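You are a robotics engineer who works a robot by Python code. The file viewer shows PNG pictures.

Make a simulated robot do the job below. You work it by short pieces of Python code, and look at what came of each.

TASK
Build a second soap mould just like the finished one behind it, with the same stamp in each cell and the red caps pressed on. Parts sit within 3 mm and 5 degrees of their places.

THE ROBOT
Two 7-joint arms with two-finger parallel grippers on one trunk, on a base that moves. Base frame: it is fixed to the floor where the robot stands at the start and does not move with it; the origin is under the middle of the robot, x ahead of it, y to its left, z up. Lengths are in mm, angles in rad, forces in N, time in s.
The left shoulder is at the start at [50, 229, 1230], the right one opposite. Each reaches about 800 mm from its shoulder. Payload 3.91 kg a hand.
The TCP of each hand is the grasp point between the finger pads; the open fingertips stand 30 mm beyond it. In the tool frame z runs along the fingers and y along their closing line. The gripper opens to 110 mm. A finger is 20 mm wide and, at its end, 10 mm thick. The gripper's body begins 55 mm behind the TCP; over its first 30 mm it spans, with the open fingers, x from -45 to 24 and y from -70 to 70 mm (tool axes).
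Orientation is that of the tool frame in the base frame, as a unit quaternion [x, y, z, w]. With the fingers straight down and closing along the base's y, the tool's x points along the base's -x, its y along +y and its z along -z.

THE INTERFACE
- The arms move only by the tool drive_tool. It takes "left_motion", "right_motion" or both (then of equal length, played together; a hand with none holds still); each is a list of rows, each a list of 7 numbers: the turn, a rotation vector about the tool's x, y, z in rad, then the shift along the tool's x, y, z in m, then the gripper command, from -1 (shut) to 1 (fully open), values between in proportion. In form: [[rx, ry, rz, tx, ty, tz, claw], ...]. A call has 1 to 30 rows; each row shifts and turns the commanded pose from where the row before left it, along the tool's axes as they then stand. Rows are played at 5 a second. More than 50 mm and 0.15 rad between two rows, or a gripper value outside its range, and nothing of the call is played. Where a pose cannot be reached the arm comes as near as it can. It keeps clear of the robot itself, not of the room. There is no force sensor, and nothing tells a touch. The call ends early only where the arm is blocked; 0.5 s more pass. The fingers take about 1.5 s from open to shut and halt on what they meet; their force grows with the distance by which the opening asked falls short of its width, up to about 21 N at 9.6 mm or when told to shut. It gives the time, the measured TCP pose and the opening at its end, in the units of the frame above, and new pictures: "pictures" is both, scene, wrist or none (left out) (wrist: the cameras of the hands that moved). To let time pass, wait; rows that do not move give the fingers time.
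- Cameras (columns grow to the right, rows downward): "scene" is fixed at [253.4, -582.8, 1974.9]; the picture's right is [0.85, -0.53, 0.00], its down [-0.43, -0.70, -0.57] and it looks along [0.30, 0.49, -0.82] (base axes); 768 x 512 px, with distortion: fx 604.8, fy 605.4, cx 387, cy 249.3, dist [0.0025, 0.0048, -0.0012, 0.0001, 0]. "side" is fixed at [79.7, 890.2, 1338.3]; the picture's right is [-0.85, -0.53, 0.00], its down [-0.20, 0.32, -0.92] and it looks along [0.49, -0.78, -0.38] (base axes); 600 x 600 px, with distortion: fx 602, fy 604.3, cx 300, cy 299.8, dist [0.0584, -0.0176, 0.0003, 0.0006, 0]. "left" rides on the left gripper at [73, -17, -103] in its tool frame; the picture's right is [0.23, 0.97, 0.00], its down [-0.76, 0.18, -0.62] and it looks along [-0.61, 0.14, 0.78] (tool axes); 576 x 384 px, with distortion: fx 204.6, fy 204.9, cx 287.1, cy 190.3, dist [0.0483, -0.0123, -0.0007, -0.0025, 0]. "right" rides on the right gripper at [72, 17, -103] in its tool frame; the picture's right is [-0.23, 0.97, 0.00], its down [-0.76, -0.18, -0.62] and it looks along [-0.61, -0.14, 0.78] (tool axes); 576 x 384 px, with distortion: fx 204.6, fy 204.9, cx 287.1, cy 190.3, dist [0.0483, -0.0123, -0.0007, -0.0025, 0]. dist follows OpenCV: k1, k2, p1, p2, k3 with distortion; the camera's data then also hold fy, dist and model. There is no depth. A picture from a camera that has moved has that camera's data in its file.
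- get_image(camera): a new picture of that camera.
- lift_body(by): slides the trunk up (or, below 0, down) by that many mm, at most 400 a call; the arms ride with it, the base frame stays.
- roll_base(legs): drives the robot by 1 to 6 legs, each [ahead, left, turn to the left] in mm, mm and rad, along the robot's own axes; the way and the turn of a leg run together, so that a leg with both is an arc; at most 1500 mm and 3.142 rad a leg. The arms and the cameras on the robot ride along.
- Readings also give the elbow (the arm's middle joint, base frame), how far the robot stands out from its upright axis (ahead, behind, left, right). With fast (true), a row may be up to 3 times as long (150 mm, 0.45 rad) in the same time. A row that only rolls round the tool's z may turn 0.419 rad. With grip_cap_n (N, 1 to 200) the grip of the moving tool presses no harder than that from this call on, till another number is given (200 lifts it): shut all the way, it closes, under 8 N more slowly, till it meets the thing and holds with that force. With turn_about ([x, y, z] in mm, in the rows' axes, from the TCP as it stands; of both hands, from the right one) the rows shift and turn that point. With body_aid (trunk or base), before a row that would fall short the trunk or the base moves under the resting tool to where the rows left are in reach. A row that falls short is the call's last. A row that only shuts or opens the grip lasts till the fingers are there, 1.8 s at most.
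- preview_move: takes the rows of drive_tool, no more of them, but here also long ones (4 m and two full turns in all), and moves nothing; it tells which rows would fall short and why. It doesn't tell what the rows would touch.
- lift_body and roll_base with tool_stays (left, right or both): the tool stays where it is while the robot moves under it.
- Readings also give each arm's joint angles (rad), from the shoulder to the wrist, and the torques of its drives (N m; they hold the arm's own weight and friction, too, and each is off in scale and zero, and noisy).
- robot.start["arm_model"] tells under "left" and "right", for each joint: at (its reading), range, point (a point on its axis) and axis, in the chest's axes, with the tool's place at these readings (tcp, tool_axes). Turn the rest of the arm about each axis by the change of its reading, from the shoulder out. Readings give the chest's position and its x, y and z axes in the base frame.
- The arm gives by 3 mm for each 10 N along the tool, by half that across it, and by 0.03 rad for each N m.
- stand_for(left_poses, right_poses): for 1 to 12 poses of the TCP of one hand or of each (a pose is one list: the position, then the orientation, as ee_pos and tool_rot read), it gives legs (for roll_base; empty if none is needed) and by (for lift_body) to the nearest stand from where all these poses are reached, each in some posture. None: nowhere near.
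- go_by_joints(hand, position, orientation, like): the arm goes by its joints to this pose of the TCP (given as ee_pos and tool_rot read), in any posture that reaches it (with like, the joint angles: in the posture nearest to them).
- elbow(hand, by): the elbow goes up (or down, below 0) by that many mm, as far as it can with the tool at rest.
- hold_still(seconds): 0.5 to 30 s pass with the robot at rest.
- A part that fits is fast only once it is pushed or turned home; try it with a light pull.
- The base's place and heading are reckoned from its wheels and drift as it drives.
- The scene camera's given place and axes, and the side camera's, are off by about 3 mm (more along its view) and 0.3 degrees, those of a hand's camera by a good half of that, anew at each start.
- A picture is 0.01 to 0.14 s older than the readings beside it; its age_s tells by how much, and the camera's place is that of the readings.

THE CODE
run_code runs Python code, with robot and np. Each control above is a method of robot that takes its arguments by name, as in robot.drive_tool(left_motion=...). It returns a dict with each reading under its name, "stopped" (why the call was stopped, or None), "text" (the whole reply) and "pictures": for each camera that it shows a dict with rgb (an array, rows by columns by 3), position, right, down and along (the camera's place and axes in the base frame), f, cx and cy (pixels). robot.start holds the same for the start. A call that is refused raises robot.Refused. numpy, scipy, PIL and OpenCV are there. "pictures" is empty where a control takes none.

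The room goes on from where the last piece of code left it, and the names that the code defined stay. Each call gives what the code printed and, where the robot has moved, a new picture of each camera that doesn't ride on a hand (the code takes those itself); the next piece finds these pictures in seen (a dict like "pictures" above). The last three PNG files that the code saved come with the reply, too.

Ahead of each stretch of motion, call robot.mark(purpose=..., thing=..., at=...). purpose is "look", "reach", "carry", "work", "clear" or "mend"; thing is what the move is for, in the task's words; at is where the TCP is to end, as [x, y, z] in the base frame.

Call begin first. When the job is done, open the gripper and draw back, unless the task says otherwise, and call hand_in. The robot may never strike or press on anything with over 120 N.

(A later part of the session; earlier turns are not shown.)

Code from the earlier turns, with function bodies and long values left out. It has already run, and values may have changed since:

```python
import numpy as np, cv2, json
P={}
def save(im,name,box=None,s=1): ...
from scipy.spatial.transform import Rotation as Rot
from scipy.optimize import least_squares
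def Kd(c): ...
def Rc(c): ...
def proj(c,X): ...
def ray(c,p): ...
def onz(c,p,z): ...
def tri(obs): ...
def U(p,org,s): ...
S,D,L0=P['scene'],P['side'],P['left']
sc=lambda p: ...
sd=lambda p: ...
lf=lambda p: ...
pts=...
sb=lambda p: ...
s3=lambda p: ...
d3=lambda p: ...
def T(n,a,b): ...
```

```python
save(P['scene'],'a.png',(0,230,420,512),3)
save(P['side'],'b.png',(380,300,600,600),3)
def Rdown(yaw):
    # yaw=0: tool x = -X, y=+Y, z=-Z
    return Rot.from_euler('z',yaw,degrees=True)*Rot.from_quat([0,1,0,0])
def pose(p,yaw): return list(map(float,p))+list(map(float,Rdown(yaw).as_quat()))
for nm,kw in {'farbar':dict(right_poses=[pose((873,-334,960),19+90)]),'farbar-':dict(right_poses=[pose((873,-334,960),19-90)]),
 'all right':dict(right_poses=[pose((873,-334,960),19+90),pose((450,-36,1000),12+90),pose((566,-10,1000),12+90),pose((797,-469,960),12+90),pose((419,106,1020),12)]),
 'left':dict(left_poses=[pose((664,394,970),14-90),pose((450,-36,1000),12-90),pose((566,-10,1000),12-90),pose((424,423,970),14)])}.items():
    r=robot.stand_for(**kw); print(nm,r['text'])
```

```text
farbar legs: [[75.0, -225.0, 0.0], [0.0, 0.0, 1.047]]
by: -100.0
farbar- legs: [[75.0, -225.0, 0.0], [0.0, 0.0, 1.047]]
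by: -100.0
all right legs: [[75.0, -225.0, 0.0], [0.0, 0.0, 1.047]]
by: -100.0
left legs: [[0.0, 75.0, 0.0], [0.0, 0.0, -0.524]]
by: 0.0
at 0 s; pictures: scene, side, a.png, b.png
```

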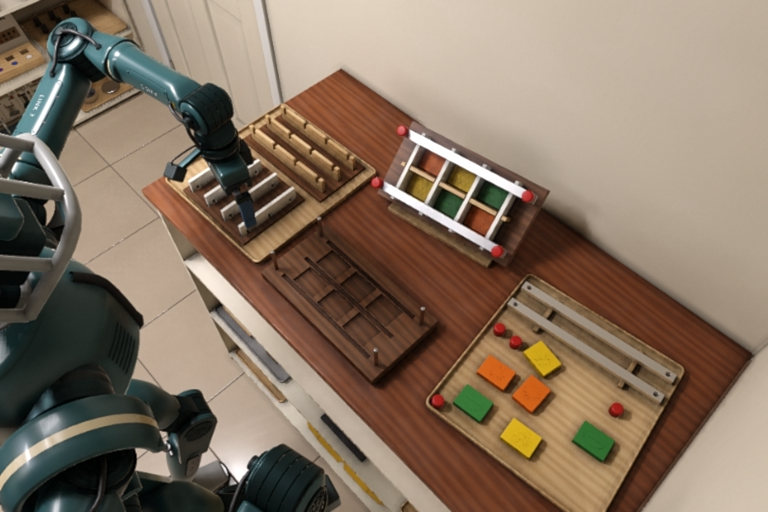

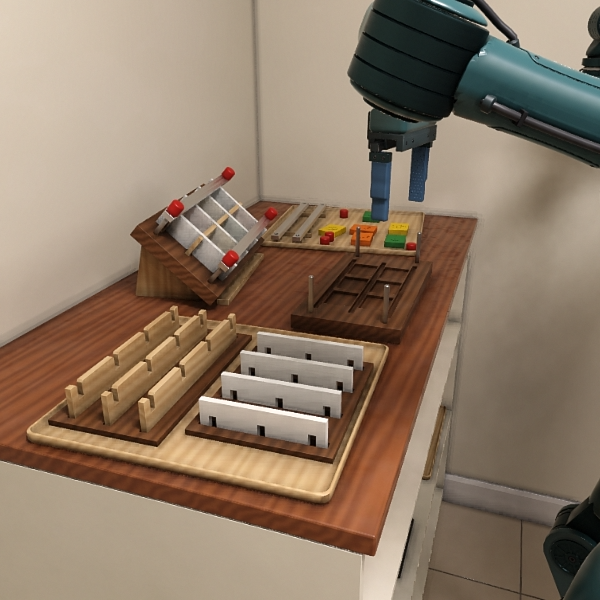

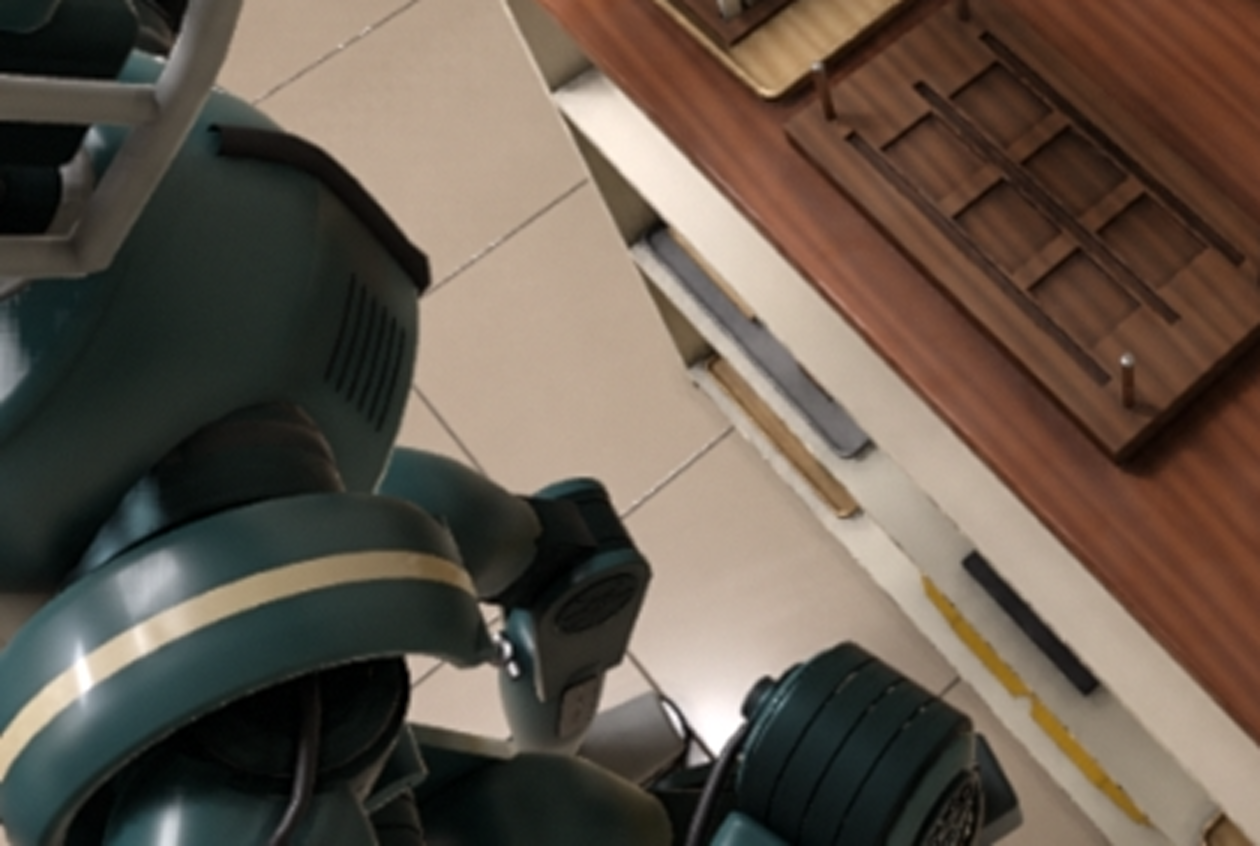

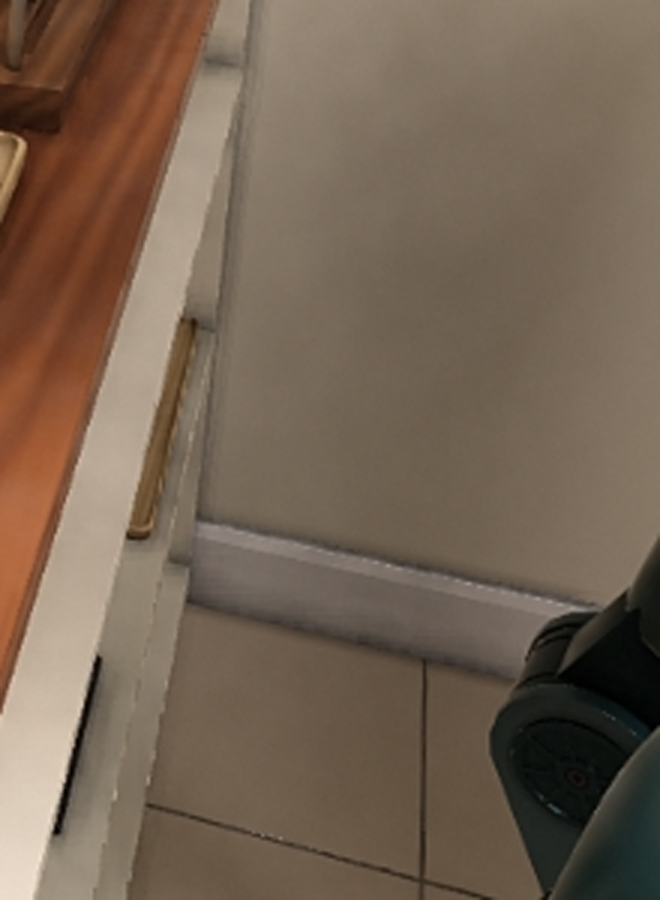

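```python
def ony(c,p,y):
    o,v=ray(c,p); return o+v*(y-o[1])/v[1]
for y in (-180,-150,-110,-60): print('knee scene',y,ony(S,(200,430),y),ony(S,(217,421),y))
for y in (170,110,-50,-110): print('knee side',y,ony(D,(570,557),y),ony(D,(543,545),y))
print('toe',onz(S,(228,472),40),onz(S,(220,463),40))
for y in (-100,-50,0): print('chest',ony(S,(143,322),y),ony(S,(138,350),y))
print('cab foot',onz(S,(230,356),0),onz(S,(370,505),0),onz(D,(443,500),0),onz(D,(422,599),0))
AM=robot.start['arm_model']
def fk(h,q):
    m=AM[h];R=np.eye(3);t=np.zeros(3);pts=[]
    for i in range(7):
        a=np.array(m['axis'][i]);a=a/np.linalg.norm(a);p=np.array(m['point'][i])
        pts.append(R@p+t)
        Ri=Rot.from_rotvec(a*(q[i]-m['at'][i])).as_matrix()
        t=R@(p-Ri@p)+t;R=R@Ri
    return R@np.array(m['tcp'])+t,R@np.array(m['tool_axes']).T,np.array(pts)
for e in (0.035,0.2,0.4,0.6,0.8,1.0,2.5):
    q=list(AM['left']['at']);q[3]=e;p,R,pts=fk('left',q);print(e,np.linalg.norm(pts[5]-pts[1]))
```

```text
knee scene -180 [ 172.05 -180.   1074.57] [ 199.05 -180.   1073.33]
knee scene -150 [ 165.99 -150.   1007.52] [ 195.01 -150.   1006.18]
knee scene -110 [ 157.91 -110.    918.11] [ 189.61 -110.    916.65]
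knee scene -60 [147.81 -60.   806.35] [182.86 -60.   804.74]
knee side 170 [108.89 170.   709.8 ] [142.95 170.   711.72]
knee side 110 [111.32 110.   657.44] [148.22 110.   659.52]
knee side -50 [117.81 -50.   517.81] [162.27 -50.   520.32]
knee side -110 [ 120.24 -110.    465.45] [ 167.54 -110.    468.12]
toe [103.05 112.81  40.  ] [ 92.63 151.43  40.  ]
chest [ 180.92 -100.   1280.01] [ 155.38 -100.   1225.36]
chest [ 173.42  -50.   1208.04] [ 145.23  -50.   1147.74]
chest [ 165.91    0.   1136.08] [ 135.08    0.   1070.12]
cab foot [265.05 495.01   0.  ] [ 432.23 -194.42    0.  ] [ 521.95 -670.98    0.  ] [ 440.08 -281.55    0.  ]
0.035 610.5290399938488
0.2 610.8755929263939
0.4 605.7280010245405
0.6 594.5298535633918
0.8 577.3931360598048
1.0 554.4892370210092
2.5 230.5466056348792
at 0 s; pictures: none, as the robot has not moved
```

```python
def rect(c,org,yaw,ur,vr,s=3,grid=10,z=None,gain=1.0):
    # plan view: image up = local +u (away), image left = local +v. returns image
    a=np.radians(yaw);eu=np.array([np.cos(a),np.sin(a),0]);ev=np.array([-np.sin(a),np.cos(a),0])
    us=np.arange(ur[1],ur[0],-1/s);vs=np.arange(vr[1],vr[0],-1/s)
    V,Uu=np.meshgrid(vs,us)
    X=np.array(org,float)+Uu[...,None]*eu+V[...,None]*ev
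    p=proj(c,X.reshape(-1,3)).reshape(*V.shape,2).astype(np.float32)
    im=cv2.remap(c['rgb'],p[...,0],p[...,1],cv2.INTER_CUBIC)
    im=np.clip(im.astype(float)*gain,0,255).astype(np.uint8)
    if grid:
        for v in range(int(np.ceil(vr[0]/grid))*grid,int(vr[1])+1,grid):
            x=int(round((vr[1]-v)*s));cv2.line(im,(x,0),(x,8 if v%(2*grid) else 14),(0,255,255),1)
            if v%(2*grid)==0: cv2.putText(im,str(v),(x-12,26),0,0.35,(0,255,255),1)
        for u in range(int(np.ceil(ur[0]/grid))*grid,int(ur[1])+1,grid):
            y=int(round((ur[1]-u)*s));cv2.line(im,(0,y),(8 if u%(2*grid) else 14,y),(0,255,255),1)
            if u%(2*grid)==0: cv2.putText(im,str(u),(16,y+4),0,0.35,(0,255,255),1)
    return im
def avgimg(cam,n=8):
    cs=[robot.get_image(camera=cam)['pictures'][cam] for _ in range(n)]
    c=dict(cs[-1]);c['rgb']=np.round(np.mean([x['rgb'].astype(float) for x in cs],0)).astype(np.uint8);return c
S=avgimg('scene');D=avgimg('side');L0=avgimg('left');R0=avgimg('right')
print(np.abs(S['rgb'].astype(float)-P['scene']['rgb']).mean(), L0['position'])
save(rect(S,(508.5,-23.2,951),12.35,(-100,100),(-180,180),4,gain=1.8),'a.png')
save(rect(D,(508.5,-23.2,951),12.35,(-100,100),(-180,180),4,gain=1.8),'b.png')
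save(rect(S,(700,-400,944.5),19,(-220,220),(-220,220),2.5,gain=1.2),'c.png')
```

```text
0.6295810275607638 [ 314.   133.9 1266.2]
at 0 s; pictures: a.png, b.png, c.png
```

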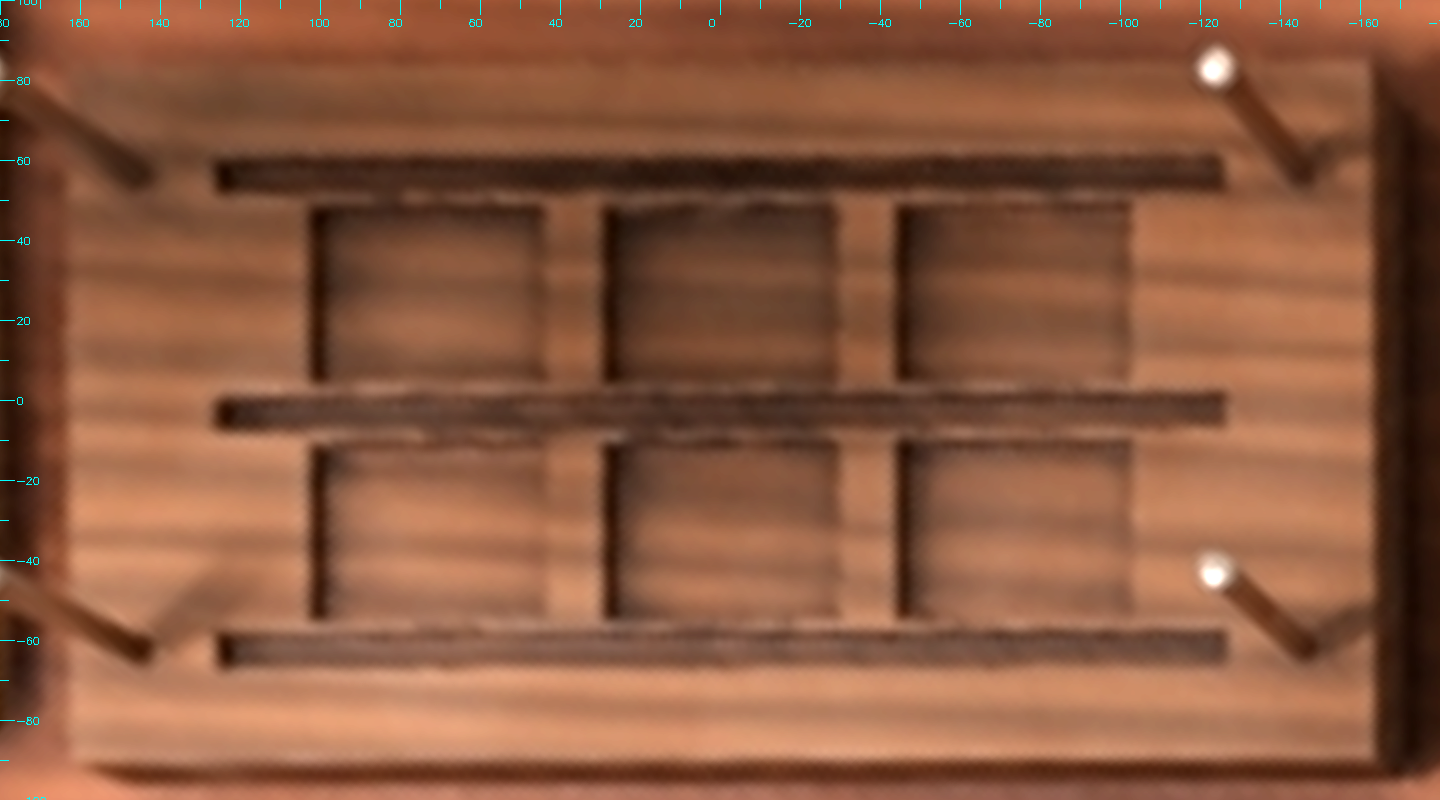

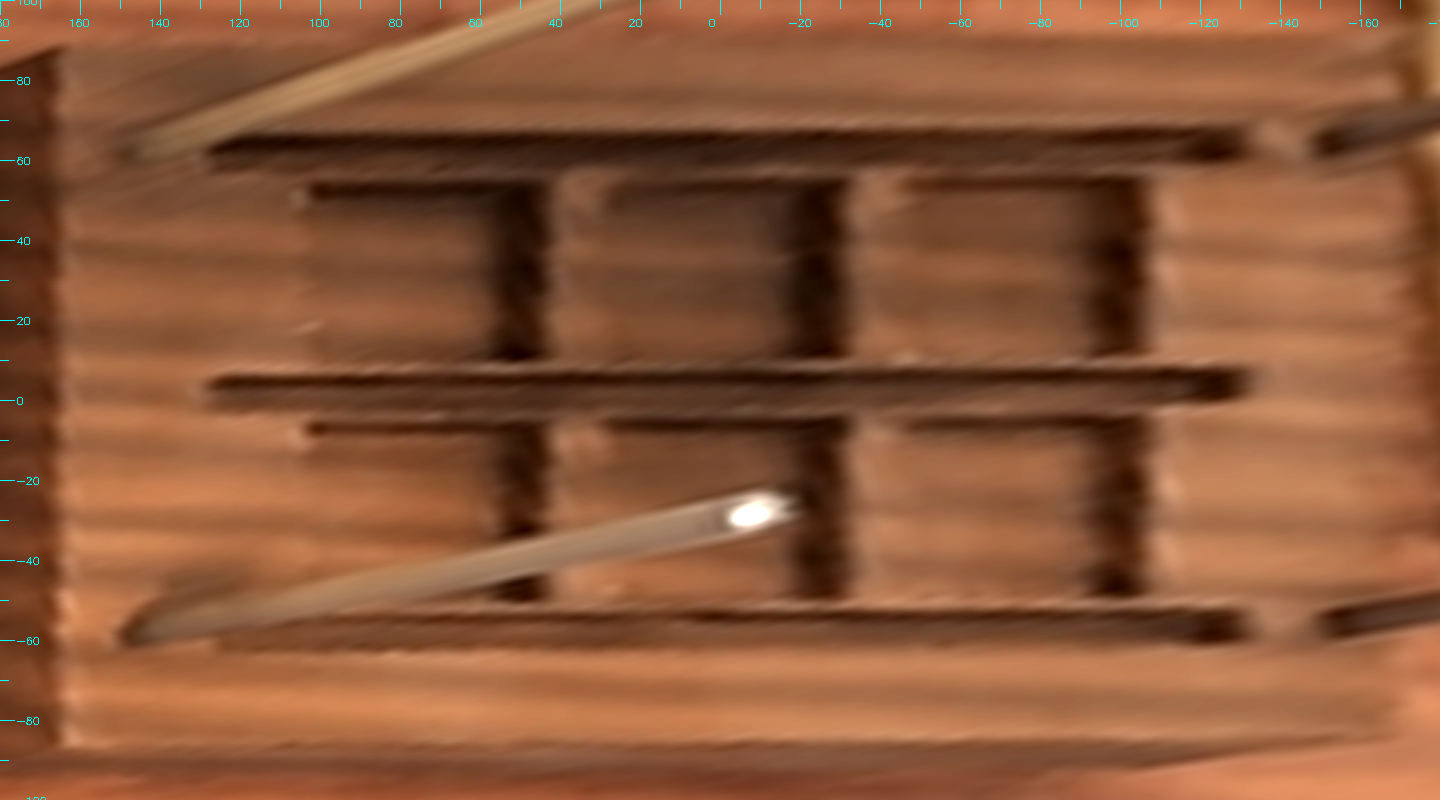

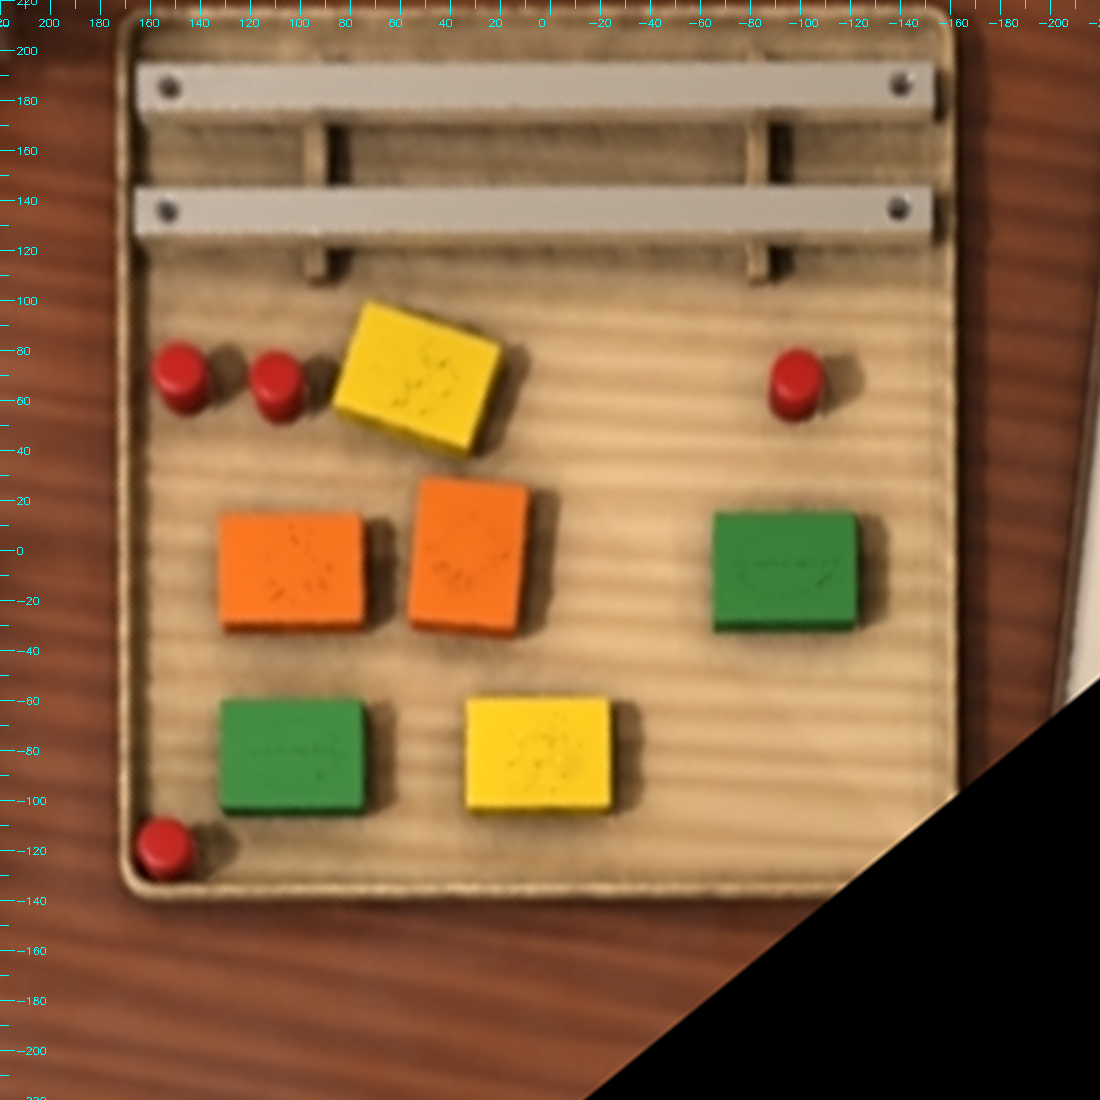

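```python
r=robot.get_image(camera='left');print(r['text'][:1500])
st=robot.start
def tcpT(r,h): return np.array(r[h+'_ee_pos'],float),Rot.from_quat(r[h+'_tool_rot']).as_matrix()
HE0={}
for h,c in (('left',L0),('right',R0)):
    p,R=tcpT(st,h); HE0[h]=(R.T@(c['position']-p),Rc(c)@R); print(h,HE0[h][0],'\n',np.round(HE0[h][1],4).tolist())
def toolcam(h,c,he=None):
    t,M=he or HE0[h]; d=dict(c); d['position']=t; d['right'],d['down'],d['along']=M; return d
def draw(c,segs,box,s,col=(0,255,0),gain=1.0,im=None):
    if im is None:
        a=c['rgb'][box[1]:box[3],box[0]:box[2]]
        im=cv2.resize(np.ascontiguousarray(a),None,fx=s,fy=s,interpolation=cv2.INTER_CUBIC)
        im=np.clip(im.astype(float)*gain,0,255).astype(np.uint8)
    for A,B in segs:
        X=np.linspace(A,B,12)
        if ((X-c['position'])@np.array(c['along'])).min()<5: continue
        p=(proj(c,X)-box[:2]+.5)*s-.5
        if np.abs(p).max()>1e4: continue
        cv2.polylines(im,[np.round(p*16).astype(np.int32)],False,col,1,cv2.LINE_AA,4)
    return im
def boxsegs(lo,hi,T=None):
    V=np.array([[x,y,z] for x in (lo[0],hi[0]) for y in (lo[1],hi[1]) for z in (lo[2],hi[2])],float)
    if T is not None: V=V@T[1].T+T[0]
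    return [(V[i],V[j]) for i in range(8) for j in range(i+1,8) if bin(i^j).count('1')==1]
fs=boxsegs((-10,55,0),(10,65,30))+boxsegs((-10,-65,0),(10,-55,30))
save(draw(toolcam('left',L0),fs,(110,100,450,250),4,gain=1.5),'a.png')
save(draw(toolcam('right',R0),fs,(120,100,460,250),4,gain=1.8),'b.png')
save(S,'c.png',(395,140,515,245),9)
```

```text
taken
left [  75.73  -17.15 -101.1 ] 
 [[0.2274, 0.9738, -0.0007], [-0.7614, 0.1773, -0.6235], [-0.6071, 0.1423, 0.7818]]
right [  73.2   18.3 -103.9] 
 [[-0.2279, 0.9737, 0.0011], [-0.7613, -0.1774, -0.6236], [-0.607, -0.143, 0.7817]]
at 0 s; pictures: a.png, b.png, c.png
```

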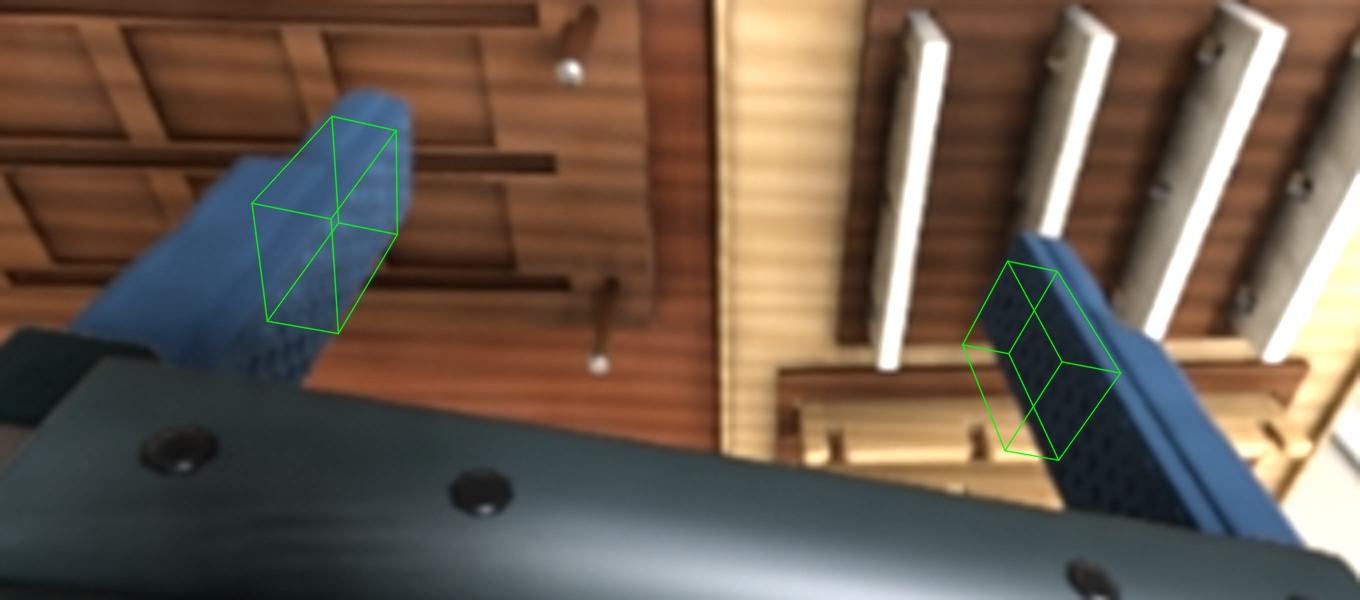

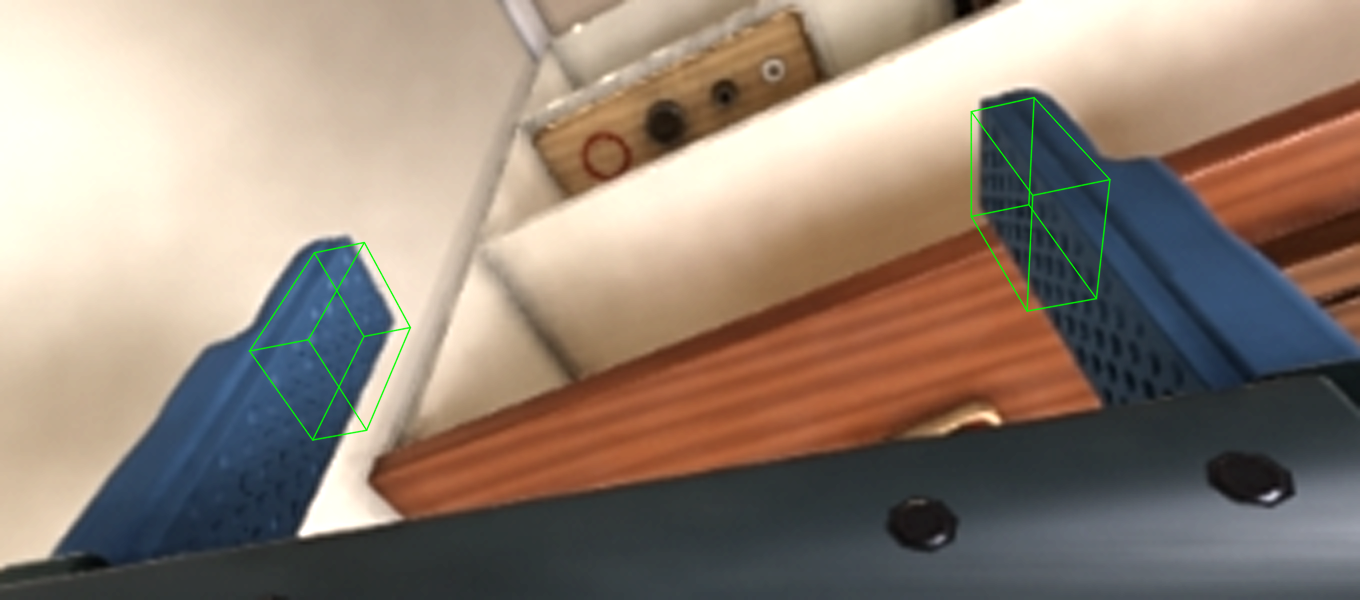

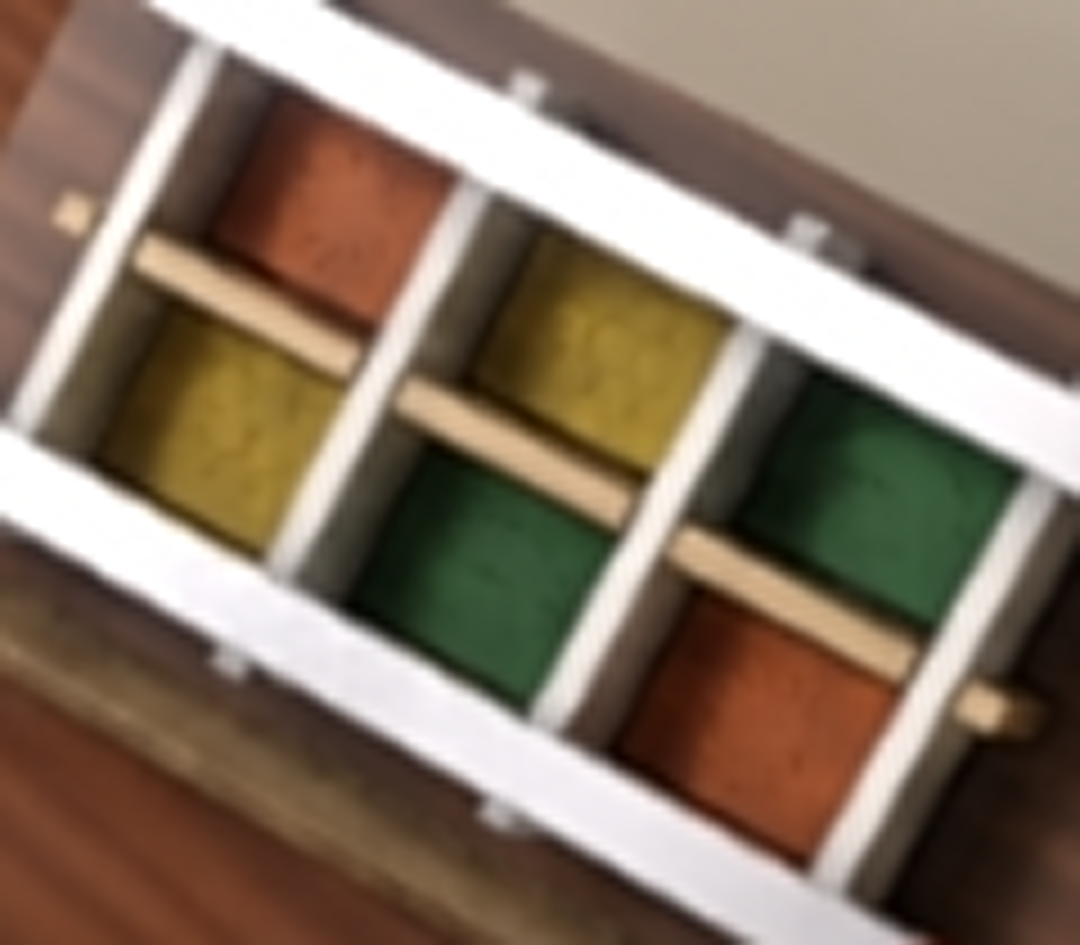

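```python
from scipy.interpolate import CubicSpline, PchipInterpolator
CMD={h:[np.array(st[h+'_ee_pos'],float),Rot.from_quat(st[h+'_tool_rot'])] for h in ('left','right')}
GR={'left':1.0,'right':1.0}
def gcmd(w): return float(np.clip(w/55-1,-1,1))
def rows_from(p,R,poses,grips):
    rows=[]
    for (p2,R2),g in zip(poses,grips):
        rv=(R.inv()*R2).as_rotvec(); t=R.inv().apply(np.array(p2,float)-p)/1000
        rows.append([*map(float,rv),*map(float,t),float(g)]); p,R=np.array(p2,float),R2
    return rows
def prev(h,plist,stand=None):
    p,R=CMD[h];ps=[]
    for q,yaw in plist:
        q=np.array(q,float);R2=Rdown(yaw) if np.isscalar(yaw) else yaw
        if stand is not None:
            Rz=Rot.from_euler('z',-stand[2],degrees=True);q=Rz.apply(q-[stand[0],stand[1],0]);R2=Rz*R2
        ps.append((q,R2))
    r=robot.preview_move(**{h+'_motion':rows_from(p,R,ps,[GR[h]]*len(ps))});return r
def loc(org,yaw,u,v,z):
    a=np.radians(yaw);return np.array([org[0]+u*np.cos(a)-v*np.sin(a),org[1]+u*np.sin(a)+v*np.cos(a),z])
TR=lambda u,v,z:loc((700,-400),19,u,v,z); MO=lambda u,v,z:loc((508.5,-23.2),12.35,u,v,z)
s1=(117,-47,7)
r=prev('right',[(TR(-6,-94,1030),19),(TR(-6,-94,966),19),(TR(-6,-94,1080),19),(MO(30,73,1080),12),(MO(30,73,980),12),(MO(-30,73,980),12),(MO(-30,73,1080),12),(TR(70,53,1080),1),(TR(70,53,966),1),(TR(0,32,1030),-76),(TR(0,32,966),-76)],s1)
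print(r['text']);print({k:v for k,v in r.items() if k!='text'})
for yw in (104,-76):
    r=prev('left',[((664,394,1060),14),((664,394,1060),yw),((664,394,985),yw),((664,394,1080),yw),(MO(59,0,1080),yw-2),(MO(59,0,1000),yw-2),(MO(-59,0,1080),yw-2),(MO(-59,0,1000),yw-2),((424,423,1080),14),((424,423,980),14),(MO(0,-110,1080),12),(MO(0,-110,1000),12)],s1)
    print(yw,r['text'])
```

```text
right hand would fall short: row 1, 2, 3, 4, 5, 6, 7 (row 1: joint 7 at its end (1 is at the shoulder); short by 142.0 mm and 0.07 rad; another posture of the arm reaches the last pose; with body_aid the robot looks for a place from which the rows are in reach)
{'stopped': None, 'right hand would fall short': 'row 1, 2, 3, 4, 5, 6, 7 (row 1: joint 7 at its end (1 is at the shoulder); short by 142.0 mm and 0.07 rad; another posture of the arm reaches the last pose; with body_aid the robot looks for a place from which the rows are in reach)', 'pictures': {}}
104 every row is in reach
-76 left hand would fall short: row 2, 3, 4, 5, 6, 7 (row 2: joint 7 at its end (1 is at the shoulder); short by 1.0 mm and 1.361 rad; another posture of the arm reaches the last pose; with body_aid the robot looks for a place from which the rows are in reach)
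at 0 s; pictures: scene, side
```

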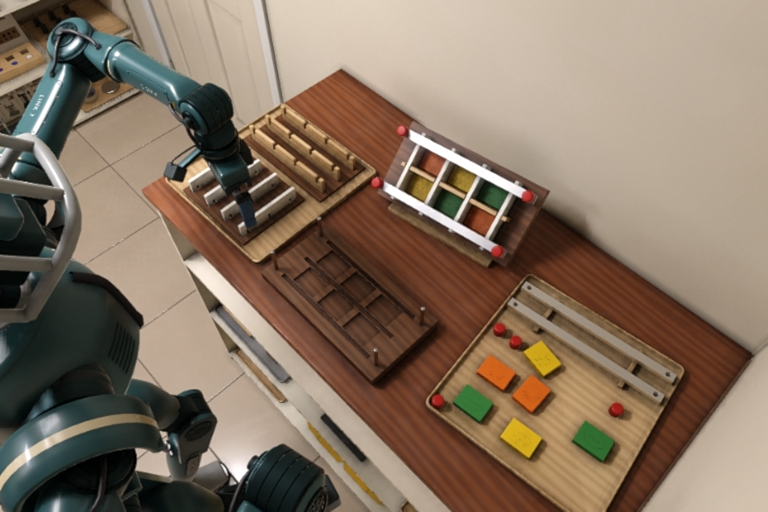

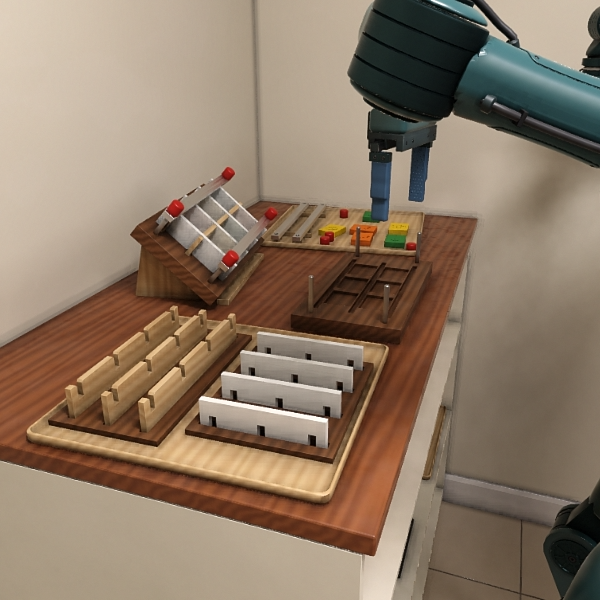

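```python
for n,a,b in (('NL',(376.5,182),(230.5,258)),('NR',(497,251),(271,213)),('FL',(402,130.5),(175.5,208)),('FR',(527.5,196),(228,173))):
    X=T('modelcap'+n,np.array(a,float),np.array(b,float)); d=X-MO(0,0,0); print('   plate frame',Rot.from_euler('z',-12.35,degrees=True).apply(d))
r=prev('right',[(TR(-6,-94,1030),-71),(TR(-6,-94,966),-71),(TR(-6,-94,1080),-71),(MO(30,73,1080),-78),(MO(30,73,980),-78),(MO(-30,73,980),-78),(MO(-30,73,1080),-78),(TR(70,53,1080),-89),(TR(70,53,966),-89),(TR(0,32,1030),-166),(TR(0,32,966),-166)],s1)
print(r['text'])
def ik(h,p,R,stand,q0,zc=1230,w=0.0,qn=None):
    Rz=Rot.from_euler('z',-stand[2],degrees=True);pl=Rz.apply(np.array(p,float)-[stand[0],stand[1],zc]);Rl=(Rz*R).as_matrix()
    rg=np.array(AM[h]['range']);q0=np.clip(q0,rg[:,0]+1e-3,rg[:,1]-1e-3)
    def f(q):
        pp,RR,_=fk(h,q);return np.concatenate([pp-pl,300*Rot.from_matrix(RR@Rl.T).as_rotvec(),2.0*(q-q0)])
    s=least_squares(f,q0,bounds=(rg[:,0],rg[:,1]));e=np.linalg.norm(s.fun[:6]);pts=fk(h,s.x)[2]
    return s.x,e,Rz.inv().apply(pts[3])+[stand[0],stand[1],zc]
q=np.array(AM['right']['at'])
for p,y in [((450,-420,1120),-20),(TR(-6,-94,1030),-71),(TR(-6,-94,966),-71),(MO(30,73,1080),-78),(MO(30,73,980),-78),(MO(-30,73,980),-78),(MO(-30,-73,980),-78),(TR(70,53,966),-89),(TR(0,32,966),-166),(TR(0,32,966),-76),(TR(0,32,966),14)]:
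    q,e,el=ik('right',p,Rdown(y),s1,q);print(np.round(p),y,q,round(e,1),el)
```

```text
modelcapNL [ 681.82  148.26 1018.19] [array([ 0.7, -1.5]), array([1.1, 0.8])]
   plate frame [ 205.99  130.42 1018.19]
modelcapNR [ 788.11 -125.48 1019.06] [array([ 0.9, -1.7]), array([1.7, 1.2])]
   plate frame [ 251.27 -159.72 1019.06]
modelcapFL [ 764.31  181.19 1097.5 ] [array([ 0.7, -1.9]), array([1.2, 1. ])]
   plate frame [ 293.6   144.95 1097.5 ]
modelcapFR [ 871.2   -92.24 1098.26] [array([ 0.8, -2. ]), array([1.8, 1.5])]
   plate frame [ 339.54 -145.02 1098.26]
right hand would fall short: row 4, 5, 6, 7 (row 4: the arm would meet the other arm; short by 5.0 mm and 0.0 rad; another posture of the arm reaches the last pose; with body_aid the robot looks for a place from which the rows are in reach)
[ 450 -420 1120] -20 [ 0.81  1.84 -0.63  2.22 -1.3   1.62 -2.19] 0.0 [ 191.95 -572.95 1289.99]
[ 725. -491. 1030.] -71 [ 1.31  0.88 -1.02  0.82 -1.93  1.71 -1.91] 0.1 [ 426.88 -469.59 1185.98]
[ 725. -491.  966.] -71 [ 1.2   0.85 -1.02  0.77 -1.93  1.58 -1.93] 0.0 [ 425.53 -464.11 1161.16]
[ 522.   55. 1080.] -78 [ 1.28  0.02 -1.11  1.56 -1.9   2.01 -0.26] 0.0 [ 490.34 -218.88 1149.09]
[522.  55. 980.] -78 [ 1.12  0.06 -1.24  1.55 -2.04  1.83 -0.31] 0.0 [ 475.47 -234.54 1101.86]
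[464.  42. 980.] -78 [ 1.06  0.1  -1.26  1.78 -2.04  1.89 -0.13] 0.0 [ 467.88 -246.38 1084.1 ]
[ 495. -101.  980.] -78 [ 1.01  0.56 -1.15  2.06 -1.96  1.86 -0.32] 0.0 [ 445.62 -386.73 1090.75]
[ 749. -327.  966.] -89 [ 1.22  0.64 -1.09  0.94 -1.95  1.61 -1.25] 0.1 [ 459.67 -409.06 1150.37]
[ 690. -370.  966.] -166 [ 1.03  0.88 -0.92  1.29 -1.96  1.68  0.16] 0.0 [ 407.77 -471.52 1131.65]
[ 690. -370.  966.] -76 [ 1.09  0.9  -1.03  1.29 -1.89  1.63 -1.39] 0.0 [ 408.66 -476.2  1144.16]
[ 690. -370.  966.] 14 [ 1.15  0.92 -1.13  1.29 -1.84  1.59 -2.95] 0.0 [ 409.57 -479.17 1154.3 ]
at 0 s; pictures: scene, side
```

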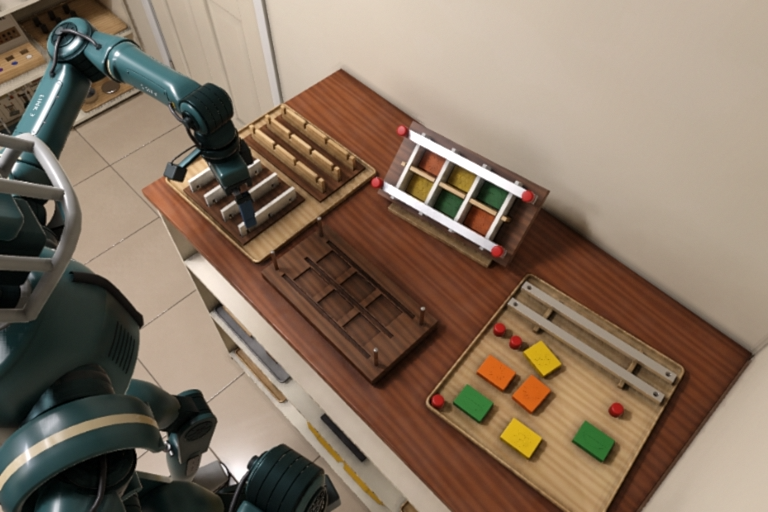

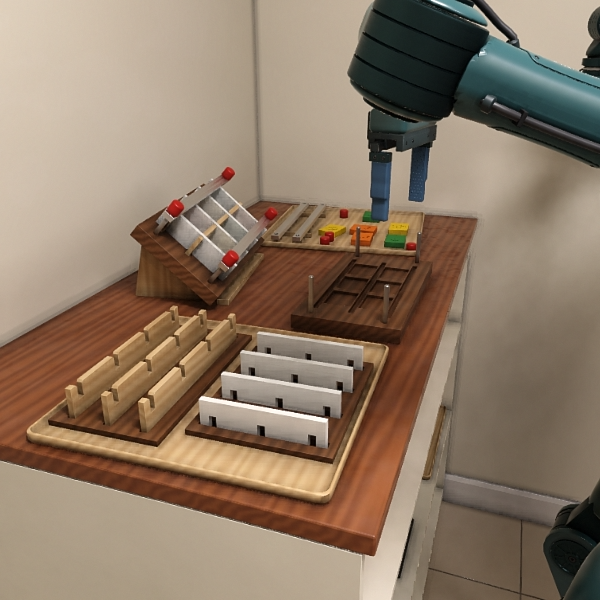

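```python
LOG=[]
LAST={'r':st}
def snap(cam,tag,n=3):
    c=avgimg(cam,n); r=LAST['r']; c['cam']=cam; c['tag']=tag; c['stand']=STAND
    if cam in ('left','right'):
        c['tcp']=tcpT(r,cam); c['w']=r[cam+'_width']
    c['read']={k:v for k,v in r.items() if k not in('pictures','text')}
    LOG.append(c); return c
STAND=0
for cam in ('scene','side','left','right'): snap(cam,'start')
robot.mark(purpose='reach',thing='stamps on the right tray',at=[412,-419,1176])
r=robot.roll_base(legs=[[114,-54,0.122]]);LAST['r']=r;print(r['text'])
STAND=1
c={cam:snap(cam,'stand1') for cam in ('scene','side','left','right')}
for h in ('left','right'):
    p,R=tcpT(r,h);print(R.T@(c[h]['position']-p),np.round(Rc(c[h])@R,4).tolist())
save(c['left'],'a.png',None,2);save(c['right'],'b.png',None,2)
```

```text
time_s: 4.5
left_ee_pos: [445.6, 149.8, 1164.3]
left_tool_rot: [-0.039, 0.999, 0.0, 0.001]
left_width: 110.1
left_joint angles: [2.011, 0.749, -1.674, 1.976, -1.199, 1.627, -1.918]
left_joint torques: [8.62, 0.49, 6.93, -1.98, 0.02, -0.12, -0.18]
left_elbow: [306.4, 413.1, 1329.8]
right_ee_pos: [348.2, -415.8, 1175.6]
right_tool_rot: [-0.038, 0.999, 0.0, -0.001]
right_width: 110.0
right_joint angles: [0.942, 1.941, -0.548, 2.258, -1.129, 1.749, -2.672]
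right_joint torques: [1.43, 6.14, 4.54, -2.67, -0.04, 0.02, -0.04]
right_elbow: [89.8, -550.5, 1307.4]
trunk travel left (down, up): [-450.0, 53.0]
robot x, y, heading: [73.7, -30.5, 0.075]
stands out: [434.0, 295.0, 487.0, 591.0]
chest position: [69.7, -30.2, 1229.5]
chest axes: [[0.9972, 0.0744, 0.0], [-0.0744, 0.9972, 0.0], [0.0, 0.0, 1.0]]
stopped in leg 1: the robot was blocked (the scanner: something stands in the base's way); the commanded pose is now the measured one
[  73.06  -17.15 -101.94] [[0.2243, 0.9745, 0.0005], [-0.762, 0.1757, -0.6233], [-0.6075, 0.1394, 0.782]]
[  73.89   17.46 -103.45] [[-0.2291, 0.9734, 0.0012], [-0.7603, -0.1782, -0.6246], [-0.6078, -0.144, 0.7809]]
at 4 s; pictures: scene, side, a.png, b.png
```

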